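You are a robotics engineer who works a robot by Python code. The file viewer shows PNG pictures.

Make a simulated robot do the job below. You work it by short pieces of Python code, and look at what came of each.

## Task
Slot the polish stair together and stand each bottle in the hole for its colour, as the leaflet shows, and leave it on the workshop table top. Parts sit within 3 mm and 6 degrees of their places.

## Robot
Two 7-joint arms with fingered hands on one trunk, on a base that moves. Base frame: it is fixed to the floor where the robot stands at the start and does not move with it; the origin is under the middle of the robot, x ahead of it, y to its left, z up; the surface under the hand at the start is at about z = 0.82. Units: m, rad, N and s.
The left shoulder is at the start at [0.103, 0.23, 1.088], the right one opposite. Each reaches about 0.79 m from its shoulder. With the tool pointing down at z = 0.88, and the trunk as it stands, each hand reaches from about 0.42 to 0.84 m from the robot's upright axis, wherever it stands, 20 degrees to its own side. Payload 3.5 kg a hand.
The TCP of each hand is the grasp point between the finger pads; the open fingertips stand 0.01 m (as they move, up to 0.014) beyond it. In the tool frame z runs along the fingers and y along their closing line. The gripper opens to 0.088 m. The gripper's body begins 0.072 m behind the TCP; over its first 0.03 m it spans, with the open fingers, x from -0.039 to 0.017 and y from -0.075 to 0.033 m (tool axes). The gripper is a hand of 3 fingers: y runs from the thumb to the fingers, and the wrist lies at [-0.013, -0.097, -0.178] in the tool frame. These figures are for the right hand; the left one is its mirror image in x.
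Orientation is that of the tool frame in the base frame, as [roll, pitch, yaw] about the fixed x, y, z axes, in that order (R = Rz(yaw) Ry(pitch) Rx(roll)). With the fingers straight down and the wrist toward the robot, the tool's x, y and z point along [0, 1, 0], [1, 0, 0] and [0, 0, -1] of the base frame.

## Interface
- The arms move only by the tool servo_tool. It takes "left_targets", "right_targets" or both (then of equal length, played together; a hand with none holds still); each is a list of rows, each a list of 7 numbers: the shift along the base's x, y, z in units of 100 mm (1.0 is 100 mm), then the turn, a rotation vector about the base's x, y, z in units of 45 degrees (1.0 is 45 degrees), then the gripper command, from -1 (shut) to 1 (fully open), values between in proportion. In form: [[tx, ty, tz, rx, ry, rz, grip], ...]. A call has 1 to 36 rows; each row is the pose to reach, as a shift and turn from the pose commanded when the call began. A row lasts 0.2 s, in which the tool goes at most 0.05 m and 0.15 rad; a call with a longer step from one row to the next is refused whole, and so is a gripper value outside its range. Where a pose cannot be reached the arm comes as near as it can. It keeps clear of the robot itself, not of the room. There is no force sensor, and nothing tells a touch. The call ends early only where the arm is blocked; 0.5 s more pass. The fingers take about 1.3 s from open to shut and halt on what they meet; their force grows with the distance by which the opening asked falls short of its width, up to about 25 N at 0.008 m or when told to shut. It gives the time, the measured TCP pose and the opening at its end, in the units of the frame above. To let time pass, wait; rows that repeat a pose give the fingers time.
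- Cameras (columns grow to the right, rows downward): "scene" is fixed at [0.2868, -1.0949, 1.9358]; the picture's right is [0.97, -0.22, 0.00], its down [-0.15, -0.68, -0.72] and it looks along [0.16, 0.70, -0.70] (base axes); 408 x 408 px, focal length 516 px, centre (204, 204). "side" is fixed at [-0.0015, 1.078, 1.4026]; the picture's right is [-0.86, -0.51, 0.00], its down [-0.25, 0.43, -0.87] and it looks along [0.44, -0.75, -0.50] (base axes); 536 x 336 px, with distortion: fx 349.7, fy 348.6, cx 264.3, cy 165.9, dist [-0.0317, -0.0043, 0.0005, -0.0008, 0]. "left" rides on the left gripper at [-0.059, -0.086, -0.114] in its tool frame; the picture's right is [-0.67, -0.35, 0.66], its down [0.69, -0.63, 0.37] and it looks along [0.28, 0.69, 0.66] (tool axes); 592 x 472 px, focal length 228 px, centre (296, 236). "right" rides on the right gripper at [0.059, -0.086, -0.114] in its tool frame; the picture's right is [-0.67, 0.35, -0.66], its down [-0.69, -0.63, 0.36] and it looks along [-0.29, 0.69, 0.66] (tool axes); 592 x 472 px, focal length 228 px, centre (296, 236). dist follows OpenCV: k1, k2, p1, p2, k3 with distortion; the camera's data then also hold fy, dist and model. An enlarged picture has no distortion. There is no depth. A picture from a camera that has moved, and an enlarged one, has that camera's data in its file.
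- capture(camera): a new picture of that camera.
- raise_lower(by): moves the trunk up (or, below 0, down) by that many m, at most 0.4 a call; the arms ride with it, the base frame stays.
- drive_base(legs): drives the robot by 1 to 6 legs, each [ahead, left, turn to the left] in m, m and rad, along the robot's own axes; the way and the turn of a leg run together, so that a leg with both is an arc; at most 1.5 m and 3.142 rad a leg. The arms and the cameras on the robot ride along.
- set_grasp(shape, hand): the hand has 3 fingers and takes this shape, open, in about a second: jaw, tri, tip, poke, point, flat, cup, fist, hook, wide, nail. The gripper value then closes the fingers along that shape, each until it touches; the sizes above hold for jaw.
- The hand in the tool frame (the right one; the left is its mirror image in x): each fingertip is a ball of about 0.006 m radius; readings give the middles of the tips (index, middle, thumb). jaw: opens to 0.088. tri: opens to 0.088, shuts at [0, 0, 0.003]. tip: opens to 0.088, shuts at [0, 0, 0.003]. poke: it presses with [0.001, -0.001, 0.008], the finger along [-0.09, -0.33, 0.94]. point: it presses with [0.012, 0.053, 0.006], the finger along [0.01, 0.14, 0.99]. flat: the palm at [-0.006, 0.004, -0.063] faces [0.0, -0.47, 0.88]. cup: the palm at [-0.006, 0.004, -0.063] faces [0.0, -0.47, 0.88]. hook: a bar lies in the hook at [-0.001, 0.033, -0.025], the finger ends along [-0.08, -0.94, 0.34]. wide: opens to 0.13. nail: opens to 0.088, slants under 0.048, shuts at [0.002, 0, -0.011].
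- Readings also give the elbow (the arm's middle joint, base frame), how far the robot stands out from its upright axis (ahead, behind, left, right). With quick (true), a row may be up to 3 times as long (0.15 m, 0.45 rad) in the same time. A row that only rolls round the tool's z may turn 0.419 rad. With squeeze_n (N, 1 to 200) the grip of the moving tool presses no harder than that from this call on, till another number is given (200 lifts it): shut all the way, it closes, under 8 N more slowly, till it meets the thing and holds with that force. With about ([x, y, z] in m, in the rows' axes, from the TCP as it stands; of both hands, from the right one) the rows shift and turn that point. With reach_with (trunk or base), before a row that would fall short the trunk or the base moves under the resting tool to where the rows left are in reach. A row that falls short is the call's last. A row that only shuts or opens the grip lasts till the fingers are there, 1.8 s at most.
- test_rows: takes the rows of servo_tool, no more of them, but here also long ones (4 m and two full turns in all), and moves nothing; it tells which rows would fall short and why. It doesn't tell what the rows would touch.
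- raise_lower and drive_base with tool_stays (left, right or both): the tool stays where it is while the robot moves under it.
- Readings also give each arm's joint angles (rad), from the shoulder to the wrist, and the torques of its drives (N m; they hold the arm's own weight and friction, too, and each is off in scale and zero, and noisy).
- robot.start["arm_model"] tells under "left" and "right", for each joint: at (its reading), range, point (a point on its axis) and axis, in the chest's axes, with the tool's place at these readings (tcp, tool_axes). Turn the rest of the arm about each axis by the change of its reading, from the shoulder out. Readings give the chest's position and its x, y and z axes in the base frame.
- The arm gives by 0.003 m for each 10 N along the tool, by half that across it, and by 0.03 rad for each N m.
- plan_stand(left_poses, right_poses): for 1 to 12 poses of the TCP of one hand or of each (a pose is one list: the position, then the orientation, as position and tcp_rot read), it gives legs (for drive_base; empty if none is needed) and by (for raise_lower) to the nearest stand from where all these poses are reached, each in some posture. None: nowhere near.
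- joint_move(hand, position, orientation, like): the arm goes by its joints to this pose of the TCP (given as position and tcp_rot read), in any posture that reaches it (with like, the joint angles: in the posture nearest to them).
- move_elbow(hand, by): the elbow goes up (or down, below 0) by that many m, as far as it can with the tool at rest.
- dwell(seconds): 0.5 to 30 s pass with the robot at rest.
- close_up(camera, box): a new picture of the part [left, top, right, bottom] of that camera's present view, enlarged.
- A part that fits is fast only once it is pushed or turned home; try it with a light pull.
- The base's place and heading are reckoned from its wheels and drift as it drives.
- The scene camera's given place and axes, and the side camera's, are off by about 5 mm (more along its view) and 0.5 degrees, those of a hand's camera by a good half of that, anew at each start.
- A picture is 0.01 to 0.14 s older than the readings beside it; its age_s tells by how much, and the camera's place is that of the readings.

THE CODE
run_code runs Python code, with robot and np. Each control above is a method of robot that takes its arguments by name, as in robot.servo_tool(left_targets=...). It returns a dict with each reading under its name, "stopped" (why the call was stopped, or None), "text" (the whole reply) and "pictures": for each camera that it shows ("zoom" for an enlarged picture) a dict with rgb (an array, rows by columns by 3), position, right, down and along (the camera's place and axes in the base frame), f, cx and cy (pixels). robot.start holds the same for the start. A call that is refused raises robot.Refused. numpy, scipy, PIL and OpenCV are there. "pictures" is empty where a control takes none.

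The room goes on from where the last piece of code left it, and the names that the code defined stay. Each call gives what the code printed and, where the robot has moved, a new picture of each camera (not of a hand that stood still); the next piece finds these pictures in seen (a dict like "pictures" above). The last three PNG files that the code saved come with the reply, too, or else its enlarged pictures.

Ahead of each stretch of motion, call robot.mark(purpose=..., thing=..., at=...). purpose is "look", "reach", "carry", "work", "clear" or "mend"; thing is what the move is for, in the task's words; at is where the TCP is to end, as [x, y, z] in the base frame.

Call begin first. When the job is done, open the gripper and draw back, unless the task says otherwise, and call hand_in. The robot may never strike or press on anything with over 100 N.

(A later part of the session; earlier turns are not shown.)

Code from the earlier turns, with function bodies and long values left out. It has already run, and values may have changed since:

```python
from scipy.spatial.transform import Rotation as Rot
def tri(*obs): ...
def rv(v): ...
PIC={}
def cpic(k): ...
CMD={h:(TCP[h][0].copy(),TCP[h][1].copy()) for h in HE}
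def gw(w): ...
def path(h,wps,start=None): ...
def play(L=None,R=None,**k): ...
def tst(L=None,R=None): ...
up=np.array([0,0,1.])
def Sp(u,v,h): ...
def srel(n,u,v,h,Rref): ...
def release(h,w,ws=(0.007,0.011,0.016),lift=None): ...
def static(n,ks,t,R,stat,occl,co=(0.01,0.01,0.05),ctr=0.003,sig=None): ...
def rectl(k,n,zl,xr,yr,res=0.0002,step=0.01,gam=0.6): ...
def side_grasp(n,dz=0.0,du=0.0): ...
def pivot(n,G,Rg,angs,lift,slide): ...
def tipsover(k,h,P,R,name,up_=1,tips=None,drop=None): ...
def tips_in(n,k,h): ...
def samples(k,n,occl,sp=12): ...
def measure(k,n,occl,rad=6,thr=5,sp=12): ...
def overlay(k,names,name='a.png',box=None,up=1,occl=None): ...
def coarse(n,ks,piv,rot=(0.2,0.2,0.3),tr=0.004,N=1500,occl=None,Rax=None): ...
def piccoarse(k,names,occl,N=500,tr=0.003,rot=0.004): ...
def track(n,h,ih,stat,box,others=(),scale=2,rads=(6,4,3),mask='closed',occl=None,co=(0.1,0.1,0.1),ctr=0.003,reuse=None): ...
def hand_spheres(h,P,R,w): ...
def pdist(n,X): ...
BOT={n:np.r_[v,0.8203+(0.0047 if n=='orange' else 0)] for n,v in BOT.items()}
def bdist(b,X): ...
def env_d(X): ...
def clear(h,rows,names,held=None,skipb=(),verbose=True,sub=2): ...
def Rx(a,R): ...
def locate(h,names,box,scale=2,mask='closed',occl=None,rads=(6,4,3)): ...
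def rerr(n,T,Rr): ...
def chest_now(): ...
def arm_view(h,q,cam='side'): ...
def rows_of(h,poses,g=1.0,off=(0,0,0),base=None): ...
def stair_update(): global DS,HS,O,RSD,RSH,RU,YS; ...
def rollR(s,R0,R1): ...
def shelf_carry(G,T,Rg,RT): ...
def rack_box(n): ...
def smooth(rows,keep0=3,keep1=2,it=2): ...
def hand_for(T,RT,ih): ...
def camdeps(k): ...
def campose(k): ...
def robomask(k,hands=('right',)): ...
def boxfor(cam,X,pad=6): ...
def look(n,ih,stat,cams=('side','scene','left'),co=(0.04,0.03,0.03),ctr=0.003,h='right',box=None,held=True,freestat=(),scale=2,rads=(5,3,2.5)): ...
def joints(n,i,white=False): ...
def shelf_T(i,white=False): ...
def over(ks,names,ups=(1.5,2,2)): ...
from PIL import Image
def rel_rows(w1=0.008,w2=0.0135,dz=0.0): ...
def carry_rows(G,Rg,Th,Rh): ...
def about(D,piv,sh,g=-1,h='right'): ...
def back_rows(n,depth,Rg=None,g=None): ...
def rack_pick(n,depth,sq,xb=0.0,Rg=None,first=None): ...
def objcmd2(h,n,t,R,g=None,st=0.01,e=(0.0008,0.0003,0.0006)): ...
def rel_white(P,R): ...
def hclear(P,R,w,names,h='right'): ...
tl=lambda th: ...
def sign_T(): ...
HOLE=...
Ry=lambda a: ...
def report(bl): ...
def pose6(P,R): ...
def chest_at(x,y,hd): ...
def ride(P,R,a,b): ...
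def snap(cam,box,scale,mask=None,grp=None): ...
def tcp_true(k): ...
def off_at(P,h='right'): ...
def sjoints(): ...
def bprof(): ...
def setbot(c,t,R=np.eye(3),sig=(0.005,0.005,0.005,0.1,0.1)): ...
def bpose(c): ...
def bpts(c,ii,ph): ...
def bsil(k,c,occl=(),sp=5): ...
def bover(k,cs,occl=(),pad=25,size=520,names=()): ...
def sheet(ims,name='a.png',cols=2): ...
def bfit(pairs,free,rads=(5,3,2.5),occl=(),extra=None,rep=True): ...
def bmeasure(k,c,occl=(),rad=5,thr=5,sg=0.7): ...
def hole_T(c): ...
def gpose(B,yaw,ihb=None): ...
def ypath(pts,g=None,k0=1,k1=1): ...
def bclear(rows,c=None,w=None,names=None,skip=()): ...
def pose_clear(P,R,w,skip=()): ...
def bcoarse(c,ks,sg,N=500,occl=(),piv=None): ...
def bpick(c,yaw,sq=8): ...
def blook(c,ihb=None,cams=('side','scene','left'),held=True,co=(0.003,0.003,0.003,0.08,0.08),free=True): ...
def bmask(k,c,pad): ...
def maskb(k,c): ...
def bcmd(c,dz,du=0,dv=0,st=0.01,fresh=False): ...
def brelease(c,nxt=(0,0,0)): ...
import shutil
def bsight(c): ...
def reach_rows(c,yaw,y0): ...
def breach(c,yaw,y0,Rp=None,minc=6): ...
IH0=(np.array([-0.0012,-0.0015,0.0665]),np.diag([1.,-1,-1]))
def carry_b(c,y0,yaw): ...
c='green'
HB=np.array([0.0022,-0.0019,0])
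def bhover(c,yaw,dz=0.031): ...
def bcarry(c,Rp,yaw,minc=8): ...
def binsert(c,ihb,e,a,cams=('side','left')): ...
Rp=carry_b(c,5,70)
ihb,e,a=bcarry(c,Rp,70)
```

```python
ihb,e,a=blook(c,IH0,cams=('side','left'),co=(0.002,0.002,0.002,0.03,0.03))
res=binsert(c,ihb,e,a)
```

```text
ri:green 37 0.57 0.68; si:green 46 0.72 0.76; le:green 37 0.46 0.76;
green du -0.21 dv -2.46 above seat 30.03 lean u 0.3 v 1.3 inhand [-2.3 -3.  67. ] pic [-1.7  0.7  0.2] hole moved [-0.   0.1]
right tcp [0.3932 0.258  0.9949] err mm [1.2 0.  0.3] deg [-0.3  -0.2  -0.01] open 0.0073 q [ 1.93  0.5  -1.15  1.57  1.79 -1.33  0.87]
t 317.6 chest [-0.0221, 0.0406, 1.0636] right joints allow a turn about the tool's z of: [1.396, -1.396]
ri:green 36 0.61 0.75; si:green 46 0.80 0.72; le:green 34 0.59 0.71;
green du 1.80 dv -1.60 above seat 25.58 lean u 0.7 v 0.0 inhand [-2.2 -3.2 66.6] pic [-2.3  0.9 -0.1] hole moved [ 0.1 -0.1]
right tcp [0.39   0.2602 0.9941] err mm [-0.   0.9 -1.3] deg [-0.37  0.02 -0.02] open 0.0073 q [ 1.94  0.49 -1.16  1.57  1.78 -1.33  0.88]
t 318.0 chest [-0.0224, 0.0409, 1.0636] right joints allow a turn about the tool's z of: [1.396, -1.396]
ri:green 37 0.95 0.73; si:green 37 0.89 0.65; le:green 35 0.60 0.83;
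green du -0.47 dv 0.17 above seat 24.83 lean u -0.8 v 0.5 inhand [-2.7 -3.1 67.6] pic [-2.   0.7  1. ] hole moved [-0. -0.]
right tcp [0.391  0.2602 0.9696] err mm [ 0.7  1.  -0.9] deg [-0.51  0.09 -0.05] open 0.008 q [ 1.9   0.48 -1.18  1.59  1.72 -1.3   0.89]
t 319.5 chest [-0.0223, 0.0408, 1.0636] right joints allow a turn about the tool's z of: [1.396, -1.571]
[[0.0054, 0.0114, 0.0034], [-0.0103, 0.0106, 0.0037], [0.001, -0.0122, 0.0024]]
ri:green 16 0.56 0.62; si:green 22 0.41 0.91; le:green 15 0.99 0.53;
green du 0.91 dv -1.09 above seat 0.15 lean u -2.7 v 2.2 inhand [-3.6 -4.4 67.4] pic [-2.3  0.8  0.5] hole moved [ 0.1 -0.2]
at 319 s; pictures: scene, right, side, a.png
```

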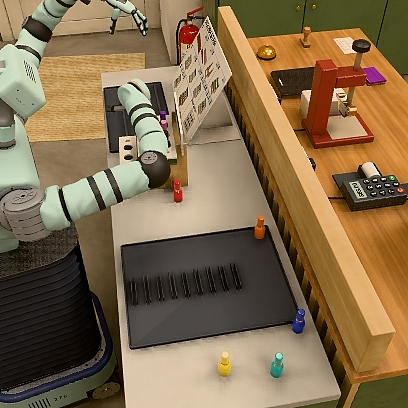

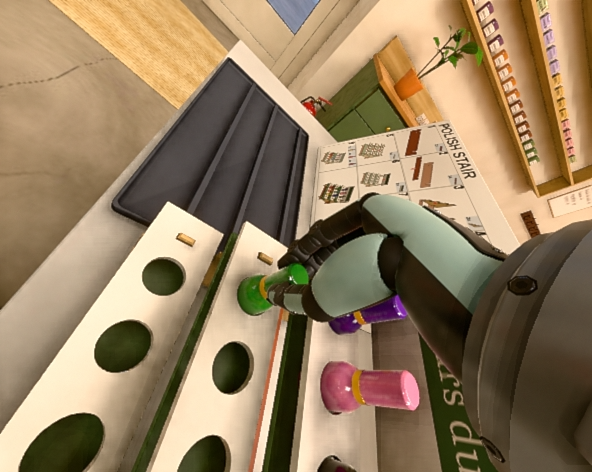

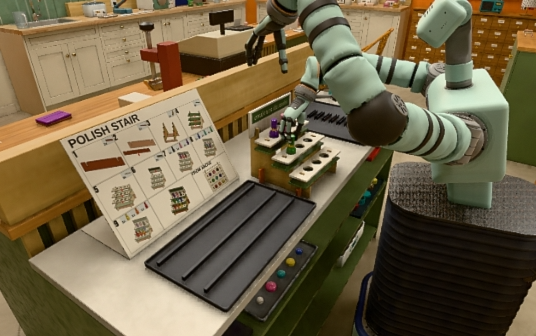

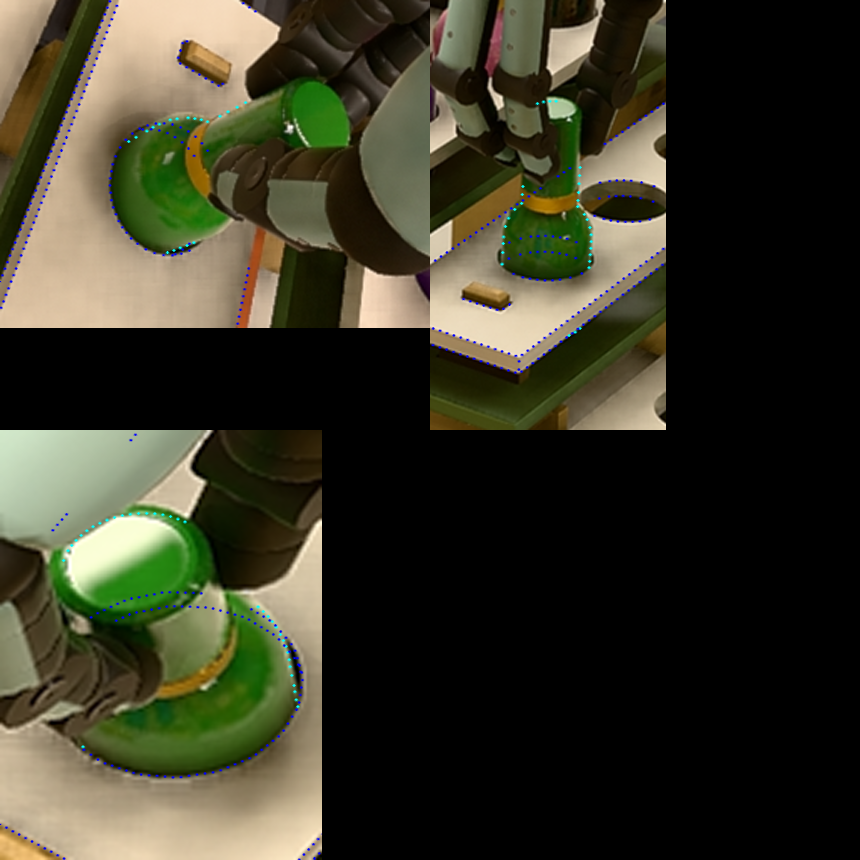

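```python
e,a=brelease('green');shutil.copy('a.png','b.png')
for yaw in(-20,-35,-50,-65): print(yaw,pose_clear(*gpose(BOT['blue'],yaw),0.032,['blue','teal']),pose_clear(*gpose(BOT['teal'],yaw),0.032,['teal']))
def reach_rows(c,yaw,y0):
    G,Rg=gpose(BOT[c],yaw);P0=CMD['right'][0]-off_at(CMD['right'][0])[0];z0=P0[2]
    m=lambda s:y0+(yaw-y0)*s;x1=min(P0[0]-0.012,0.43);z1=max(z0+0.012,0.99)
    pts=[([P0[0]-0.008,P0[1]-0.04,z0+0.012],m(0.03),0.035),([x1,0.03,z1],m(0.2),0.048),([0.4*x1+0.6*G[0],0.6*G[1],0.5*(z1+1.0)],m(0.7),0.048),(G+[-0.06*(G[0]-x1),-0.06*G[1],0.075],m(0.98),0.048),(G+0.045*up,yaw,0.03),(G+0.028*up,yaw,0.012)]
    return G,ypath(pts,gw(0.032),1,2)
c='teal'
if abs(e[2])<2: r=breach(c,-15,70)
```

```text
right tcp [0.3921 0.2597 0.9985] err mm [ 1.8  0.5 -1.9] deg [-0.42  0.04  0.03] open 0.0284 q [ 1.94  0.49 -1.15  1.56  1.79 -1.33  0.87]
t 321.5 chest [-0.0227, 0.0408, 1.0636] right joints allow a turn about the tool's z of: [1.396, -1.396]
ri:green 31 0.89 0.74; si:green 40 0.45 0.88; le:green 29 0.82 0.69;
green du -0.41 dv 0.24 above seat -0.04 lean u 0.4 v 0.3 inhand [-0.3 -3.3 95.3] pic [-2.2  0.3 -0.6] hole moved [0.  0.1]
-20 [(8.9, 'wall', 7), (56.5, 'table', 24), (148.7, 'yellow', 57)] [(56.5, 'table', 24), (74.9, 'yellow', 29), (93.2, 'wall', 7)]
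-35 [(11.0, 'wall', 7), (56.5, 'table', 24), (156.6, 'yellow', 57)] [(56.5, 'table', 24), (77.6, 'yellow', 29), (95.3, 'wall', 7)]
-50 [(15.6, 'wall', 7), (56.5, 'table', 24), (169.2, 'yellow', 57)] [(56.5, 'table', 24), (82.5, 'yellow', 28), (99.9, 'wall', 7)]
-65 [(19.6, 'wall', 61), (56.5, 'table', 24), (181.4, 'yellow', 56)] [(56.5, 'table', 24), (88.4, 'yellow', 28), (103.9, 'wall', 61)]
24 every row is in reach
clear [(11.1, 'teal', 'hand', 'r24', 's24'), (16.3, 'green', 'hand', 'r1', 's0'), (21.7, 'black', 'hand', 'r4', 's15'), (25.4, 'pink', 'hand', 'r3', 's15'), (26.5, 'purple', 'hand', 'r1', 's17')]
right tcp [ 0.573  -0.5608  0.9129] err mm [ 0.6  0.2 -1. ] deg [-0.13  0.33 -0.12] open 0.0285 q [ 1.29  1.72 -1.3   1.    2.14 -0.93  0.26]
t 327.4 chest [-0.0254, 0.0379, 1.0683] right joints allow a turn about the tool's z of: [1.571, -0.524]
ri:teal 66 0.57 0.83;
sight teal shift [ 0.9  2.1 -0.2] score 0.20
pre [-0.4 -2.  25.8]
right tcp [ 0.5728 -0.5578  0.8873] err mm [-0.1  1.2  0.7] deg [-0.15  0.33 -0.07] open 0.0285 q [ 1.23  1.7  -1.31  1.02  2.14 -0.84  0.26]
t 328.3 chest [-0.0253, 0.0378, 1.0683] right joints allow a turn about the tool's z of: [1.571, -0.524]
ri:teal 50 0.60 0.82;
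sight teal shift [ 1.9  1.8 -0. ] score 0.19
at (tool axes) [ 0.9 -2.   0. ]
right tcp [ 0.5728 -0.5576  0.8871] err mm [-0.1  1.4  0.6] deg [-0.15  0.35 -0.06] open 0.0132 q [ 1.23  1.7  -1.31  1.02  2.14 -0.84  0.26]
t 329.7 chest [-0.0253, 0.0378, 1.0683] right joints allow a turn about the tool's z of: [1.571, -0.524]
[[0.005, 0.0109, 0.0028], [-0.0098, 0.0118, 0.0027], [-0.0002, -0.0134, 0.0016]]
at 330 s; pictures: scene, right, side, b.png, a.png
```

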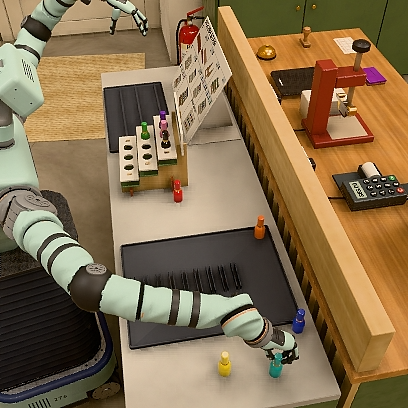

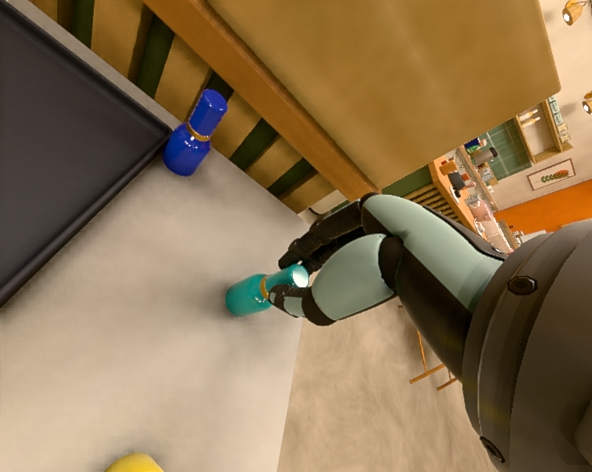

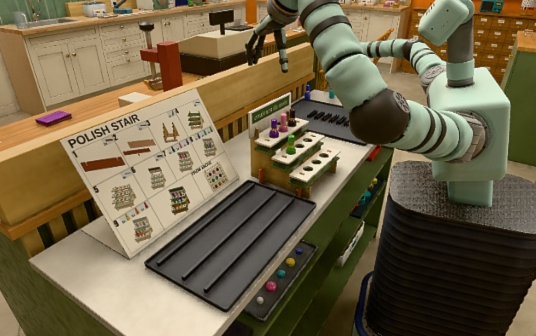

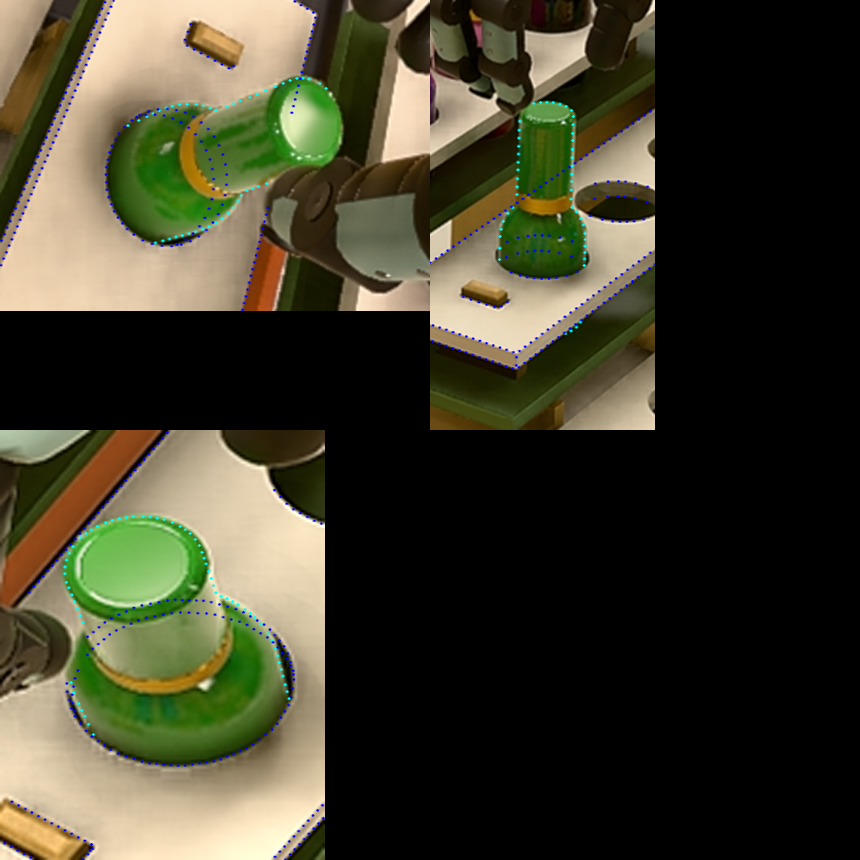

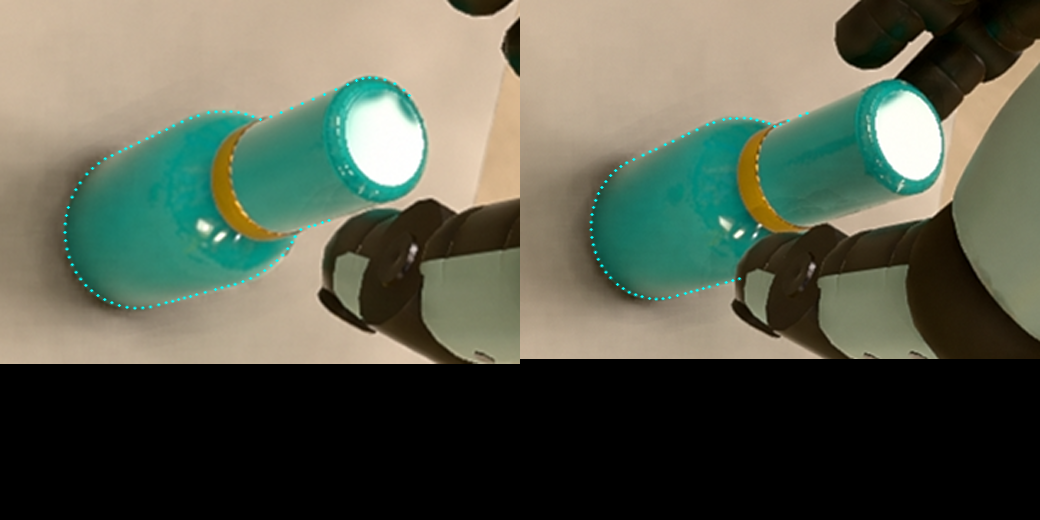

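```python
kw1=snap('right',[100,0,592,260],2,None);kw2=snap('scene',[270,270,408,408],6,None)
HB=np.array([0.0018,-0.001,0]);IH0=(np.array([-0.0015,-0.002,0.0665]),np.diag([1.,-1,-1]))
Rp=carry_b(c,-15,70);ihb,e,a=bcarry(c,Rp,70)
Image.fromarray(PIC[kw1]['rgb']).save('b.png');Image.fromarray(PIC[kw2]['rgb']).save('c.png')
```

```text
26 every row is in reach
clear [(5.5, 'table', 'load', 'r1', 's9'), (6.5, 'W2', 'load', 'r26', 's9'), (16.9, 'W3', 'load', 'r26', 's1'), (17.5, 'G3', 'load', 'r26', 's8'), (22.1, 'green', 'load', 'r26', 's0'), (24.4, 'green', 'hand', 'r26', 's1'), (27.1, 'SR', 'load', 'r22', 's10')]
right tcp [0.3879 0.2096 0.9983] err mm [0.6 0.4 0.3] deg [-0.13 -0.15 -0.28] open 0.0121 q [ 1.93  0.65 -1.18  1.74  1.84 -1.31  0.9 ]
t 336.0 chest [-0.0249, 0.0402, 1.0671] right joints allow a turn about the tool's z of: [1.745, -1.571]
[[0.0049, 0.0097, 0.0038], [-0.009, 0.0102, 0.0027], [-0.0002, -0.0134, 0.0016]]
ri:teal 36 0.57 0.81; si:teal 46 0.75 0.65; le:teal 43 0.57 0.77;
teal du 0.16 dv 0.51 above seat 28.74 lean u 0.5 v -0.5 inhand [-1.7 -1.7 67. ] pic [-2.1  1.3  0.1] hole moved [-0.1 -0. ]
at 336 s; pictures: scene, right, side, a.png, b.png, c.png
```

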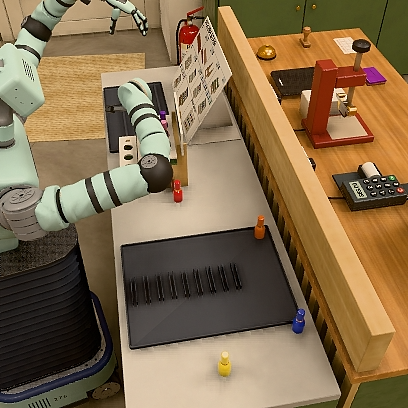

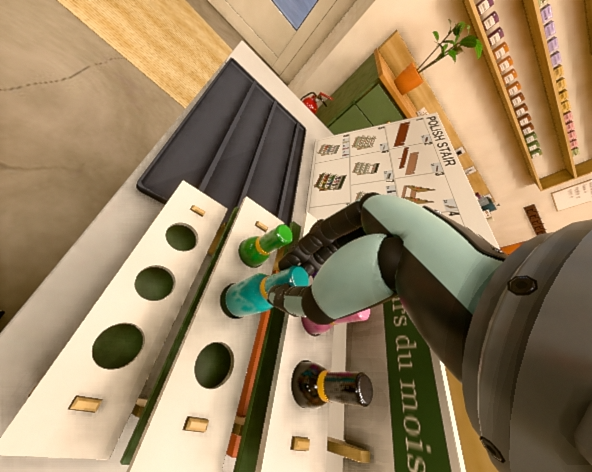

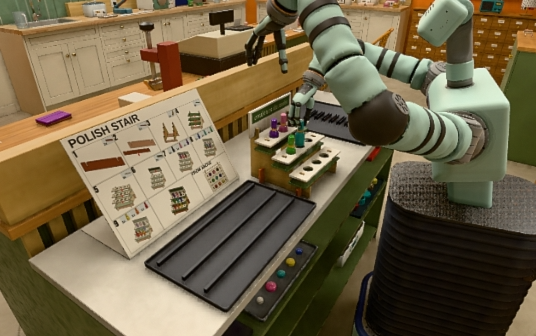

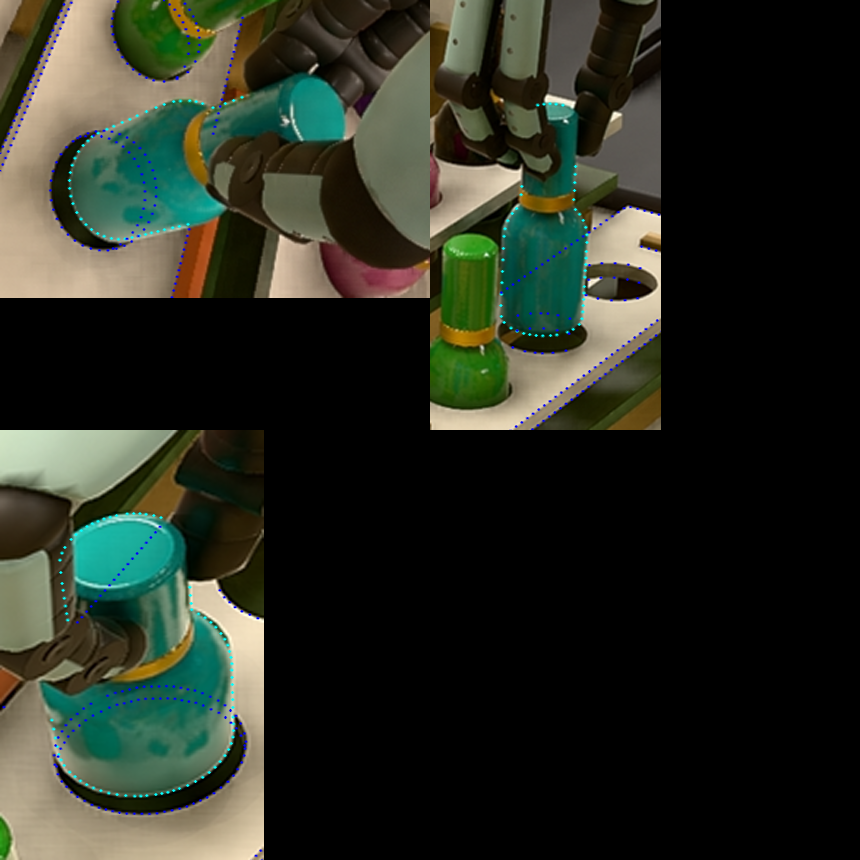

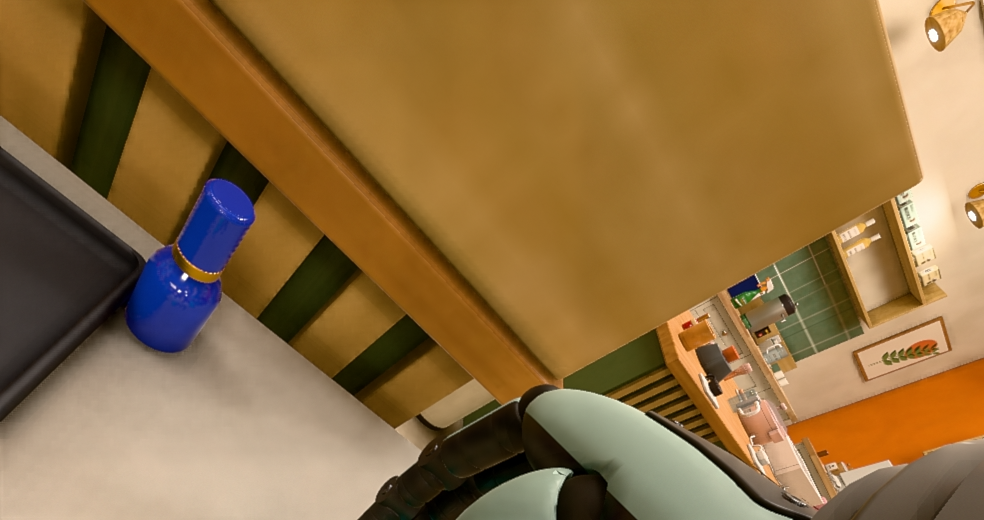

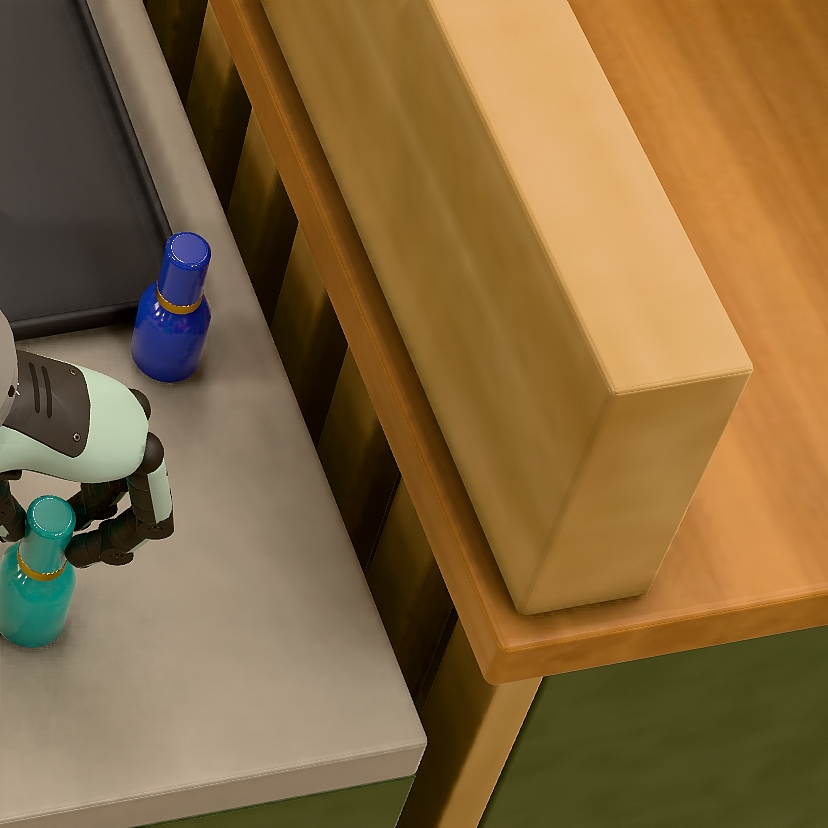

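```python
p1,p2=cpic(kw1),cpic(kw2)
print('board top corner',tri((p1,921,180),(p2,612,392)),'board bottom corner',tri((p1,562,378),(p2,524,612)),'table corner',tri((p1,418,450),(p2,425,740)) )
res=binsert(c,ihb,e,a)
```

```text
board top corner (array([ 0.7163, -0.6409,  1.0577]), [1.0, 1.0]) board bottom corner (array([ 0.717 , -0.6421,  0.9135]), [1.1, 1.1]) table corner (array([ 0.7068, -0.6329,  0.8063]), [4.9, 4.9])
right tcp [0.3889 0.2112 0.9694] err mm [1.7 2.2 0.3] deg [-0.36 -0.15 -0.17] open 0.0128 q [ 1.88  0.64 -1.21  1.76  1.76 -1.27  0.91]
t 337.5 chest [-0.025, 0.0402, 1.0671] right joints allow a turn about the tool's z of: [1.745, -1.571]
[[0.0049, 0.0097, 0.0038], [-0.009, 0.0102, 0.0027], [-0.0002, -0.0134, 0.0016]]
ri:teal 14 0.78 0.64; si:teal 20 0.80 0.80; le:teal 22 0.63 0.77;
teal du -0.01 dv -0.27 above seat 0.68 lean u 1.5 v 1.7 inhand [-2.  -3.8 66.4] pic [-3.1  1.   0.2] hole moved [ 0.1 -0. ]
at 338 s; pictures: scene, right, side, a.png
```

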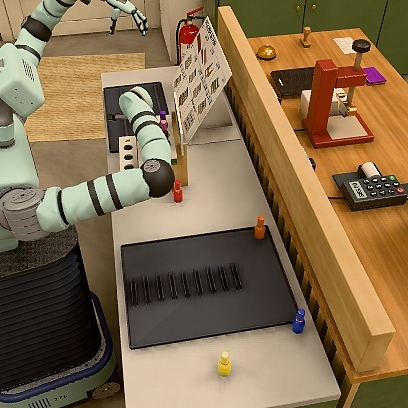

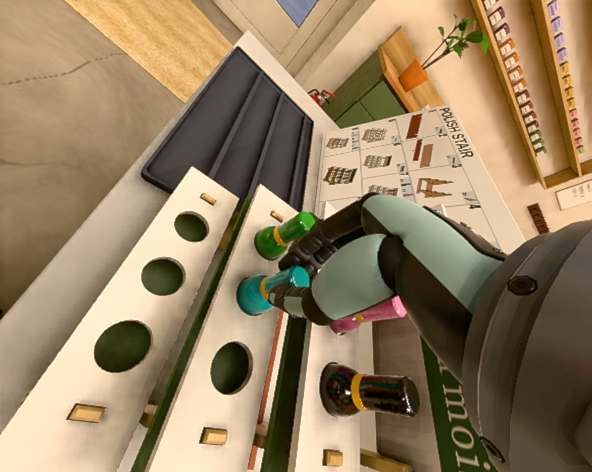

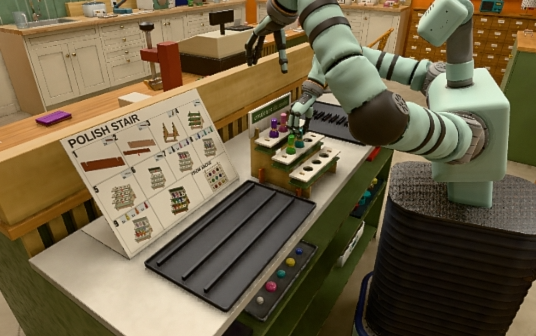

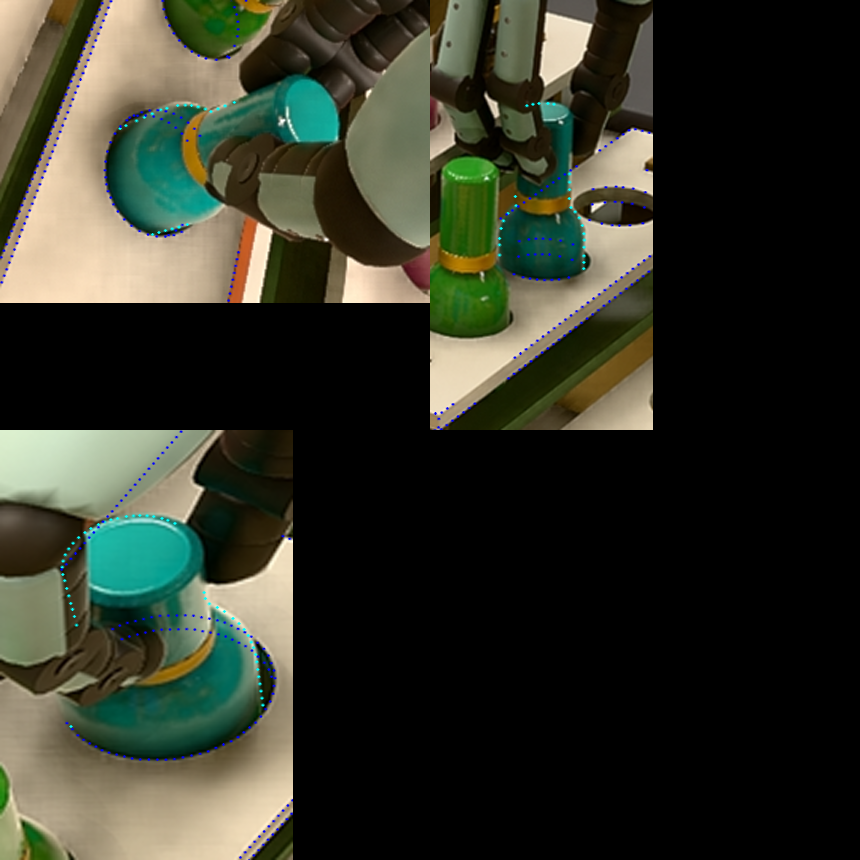

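```python
e,a=brelease('teal');shutil.copy('a.png','b.png')
c='blue'
if abs(e[2])<2: r=breach(c,-40,70)
```

```text
right tcp [0.3888 0.2106 0.9992] err mm [1.6 1.6 0.1] deg [-0.18 -0.17 -0.22] open 0.0324 q [ 1.93  0.65 -1.18  1.73  1.84 -1.31  0.89]
t 339.4 chest [-0.0253, 0.0403, 1.0671] right joints allow a turn about the tool's z of: [1.745, -1.571]
ri:teal 28 0.71 0.82; si:teal 40 0.56 0.82; le:teal 35 0.89 0.77;
teal du -0.11 dv 0.38 above seat 0.10 lean u 0.6 v 0.1 inhand [-2.  -2.4 95.5] pic [-3.   1.  -0.9] hole moved [ 0.2 -0. ]
21 every row is in reach
clear [(11.1, 'blue', 'hand', 'r21', 's24'), (12.3, 'wall', 'hand', 'r20', 's7'), (14.6, 'teal', 'hand', 'r1', 's0'), (22.9, 'black', 'hand', 'r3', 's17'), (24.6, 'pink', 'hand', 'r1', 's17'), (27.6, 'green', 'hand', 'r1', 's0')]
right tcp [ 0.6615 -0.4663  0.9142] err mm [ 0.9 -2.9  0.3] deg [-0.39  0.27 -0.11] open 0.0327 q [ 1.53  1.38 -1.34  0.89  1.64 -1.24  1.2 ]
t 344.2 chest [-0.0253, 0.0397, 1.0669] right joints allow a turn about the tool's z of: [0.524, -0.873]
ri:blue 69 0.62 0.74;
sight blue shift [ 1.6  1.8 -0. ] score 0.28
pre [-0.9 -4.7 26.9]
right tcp [ 0.663  -0.4625  0.8878] err mm [ 1.2 -0.7  1.1] deg [-0.38  0.3  -0.1 ] open 0.0327 q [ 1.5   1.35 -1.4   0.89  1.62 -1.17  1.22]
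t 346.0 chest [-0.0261, 0.0393, 1.0694] right joints allow a turn about the tool's z of: [0.524, -0.873]
ri:blue 42 0.95 0.55;
sight blue shift [ 2.7 -1.4  0.1] score 0.47
at (tool axes) [ 1.4 -1.9 -0.3]
right tcp [ 0.6627 -0.4626  0.8875] err mm [ 0.9 -0.8  0.8] deg [-0.37  0.31 -0.09] open 0.0123 q [ 1.5   1.36 -1.4   0.89  1.62 -1.17  1.22]
t 347.7 chest [-0.0259, 0.0392, 1.0693] right joints allow a turn about the tool's z of: [0.524, -0.873]
[[0.0056, 0.0105, 0.0026], [-0.0089, 0.0095, 0.0028], [0.0002, -0.0132, 0.0017]]
at 348 s; pictures: scene, right, side, b.png, a.png
```

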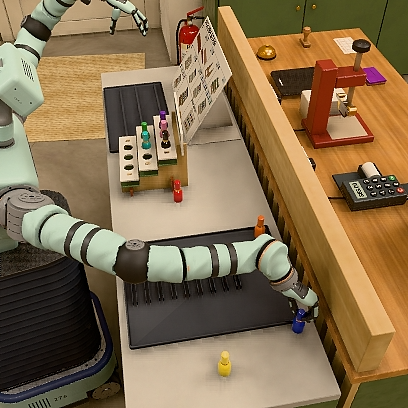

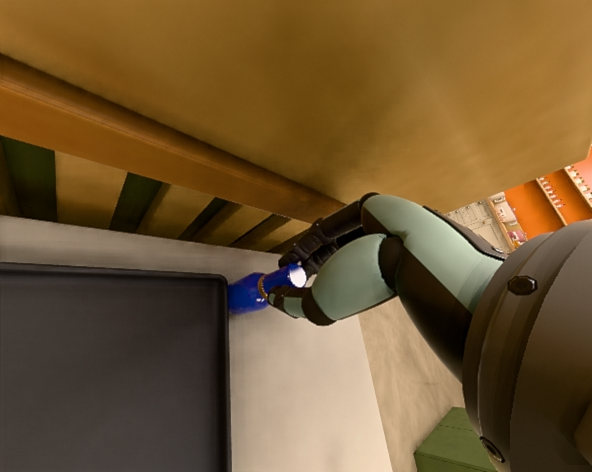

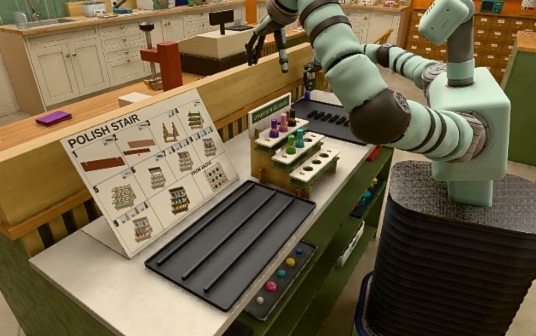

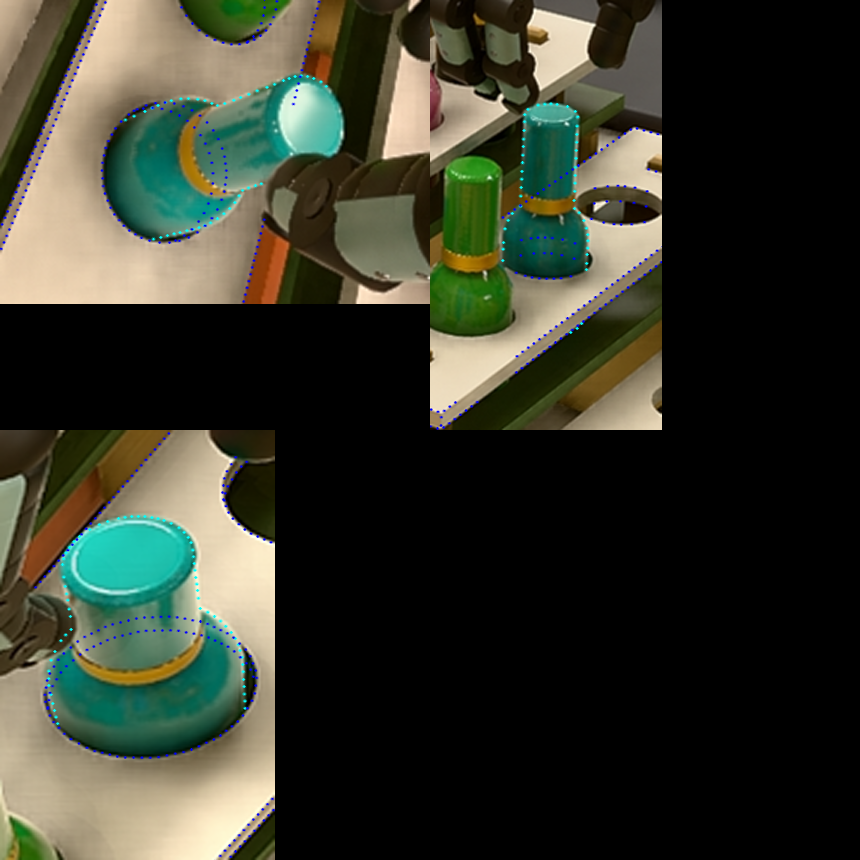

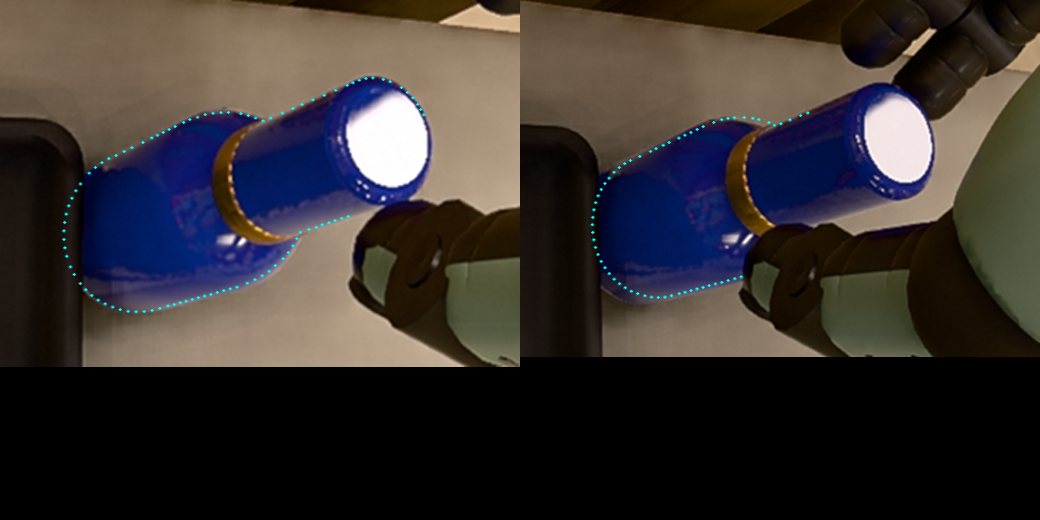

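```python
Rp=carry_b(c,-40,70);ihb,e,a=bcarry(c,Rp,70)
```

```text
25 every row is in reach
clear [(5.6, 'table', 'load', 'r1', 's9'), (6.5, 'W2', 'load', 'r25', 's9'), (15.8, 'wall', 'hand', 'r1', 's7'), (16.7, 'W3', 'load', 'r25', 's1'), (17.1, 'G3', 'load', 'r25', 's8'), (17.7, 'SR', 'load', 'r25', 's10'), (22.1, 'teal', 'load', 'r25', 's0')]
right tcp [0.382  0.1598 0.9982] err mm [-1.1  0.4  0.1] deg [-0.49 -0.27 -0.33] open 0.0105 q [ 1.94  0.82 -1.21  1.9   1.87 -1.26  0.9 ]
t 353.8 chest [-0.0234, 0.0398, 1.0649] right joints allow a turn about the tool's z of: [2.094, -1.396]
[[0.0056, 0.0101, 0.0025], [-0.0089, 0.0095, 0.0028], [0.0002, -0.0132, 0.0017]]
ri:blue 39 0.70 0.85; si:blue 43 0.93 0.63; le:blue 45 0.82 0.80;
blue du -2.49 dv -0.67 above seat 27.55 lean u -0.1 v 2.5 inhand [-1.  -3.7 67.8] pic [-2.   1.8 -0.3] hole moved [ 0.  -0.3]
at 354 s; pictures: scene, right, side, a.png
```

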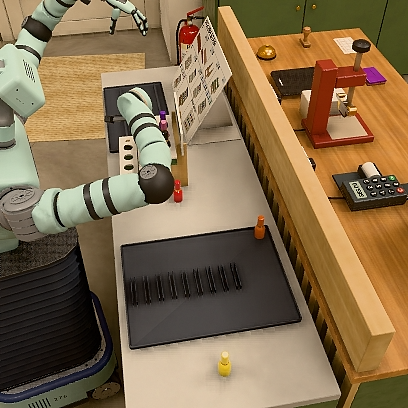

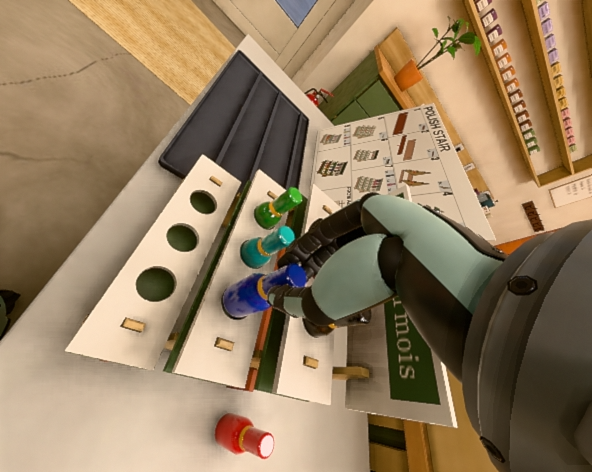

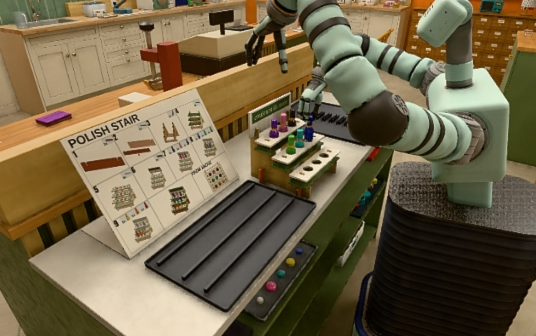

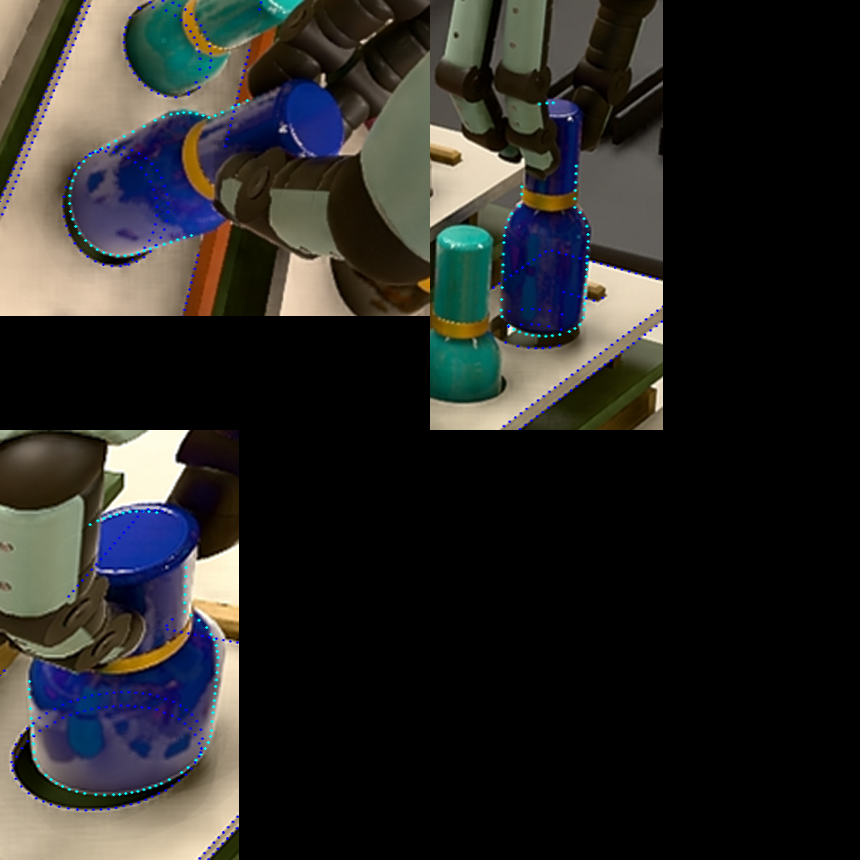

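```python
ihb,e,a=blook(c,(np.array([-0.0005,-0.003,0.0672]),IH0[1]),cams=('side','left'),co=(0.0015,0.0015,0.001,0.015,0.015))
if e[2]>24.5:
    a0=a;t,R=bpose(c);setbot(c,t,rv(0.5*Rot.from_matrix(rv(np.cross(up,R[:,2]))).as_rotvec()))
    play(R=path('right',[bcmd(c,0.027,du=0.2*e[0]/1000,dv=0.2*e[1]/1000,st=0.005)]))
    ihb,e,a=blook(c,ihb,cams=('side','left'),co=(0.002,0.002,0.002,0.03,0.03))
```

```text
ri:blue 38 0.79 0.66; si:blue 43 0.79 0.72; le:blue 45 1.00 0.69;
blue du -2.61 dv -0.39 above seat 27.83 lean u -0.3 v 1.4 inhand [-0.7 -3.4 67.5] pic [-1.6  1.7 -0.3] hole moved [0.1 0. ]
right tcp [0.3844 0.1606 0.9978] err mm [-0.9  1.9  0.5] deg [-0.27  0.11 -0.23] open 0.0105 q [ 1.92  0.83 -1.2   1.9   1.87 -1.25  0.88]
t 354.4 chest [-0.0234, 0.0398, 1.0649] right joints allow a turn about the tool's z of: [2.094, -1.396]
ri:blue 38 0.57 0.76; si:blue 44 0.65 0.82; le:blue 46 0.64 0.80;
blue du -1.23 dv 0.30 above seat 28.01 lean u 0.6 v 0.6 inhand [-0.3 -3.5 67.2] pic [-2.   0.9  0.1] hole moved [0.  0.1]
at 354 s; pictures: scene, side, a.png
```

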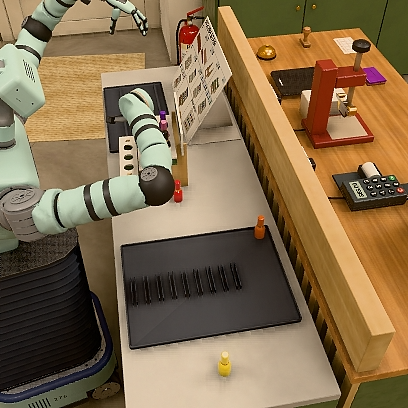

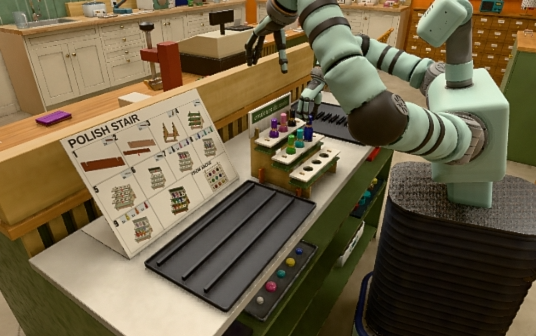

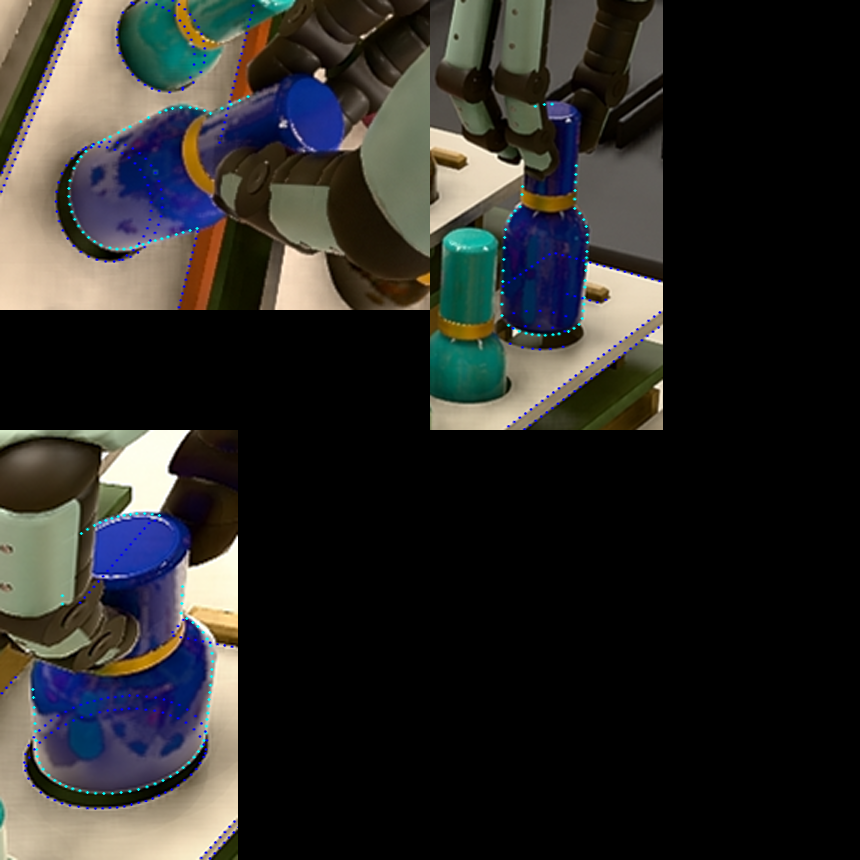

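```python
P0,R0=CMD['right'];sh=YS@np.array([0.0011,-0.0002,0])
r=play(R=path('right',[(P0+sh-0.002*up,R0,-1,0.004),(P0+sh-(e[2]/1000-0.019)*up,R0,-1,0.004),(P0+sh-(e[2]/1000+0.0002)*up,R0,-1,0.0066)]));print(r['right_fingertips'])
res=blook(c,ihb,cams=('side','left'),co=(0.002,0.002,0.004,0.05,0.05))
```

```text
right tcp [0.3856 0.1599 0.9696] err mm [-0.9  1.6  0.5] deg [-0.32  0.16 -0.28] open 0.0105 q [ 1.87  0.82 -1.23  1.92  1.78 -1.22  0.89]
t 355.9 chest [-0.0234, 0.0398, 1.0649] right joints allow a turn about the tool's z of: [2.094, -1.571]
[[0.0056, 0.0101, 0.0025], [-0.0089, 0.0095, 0.0028], [0.0002, -0.0132, 0.0017]]
ri:blue 16 0.93 0.69; si:blue 25 0.72 0.76; le:blue 21 0.42 0.90;
blue du -0.16 dv -0.67 above seat 0.74 lean u 1.3 v 2.0 inhand [-0.1 -4.6 67.5] pic [-1.8  1.3  1.2] hole moved [-0.  0.]
at 356 s; pictures: scene, right, side, a.png
```

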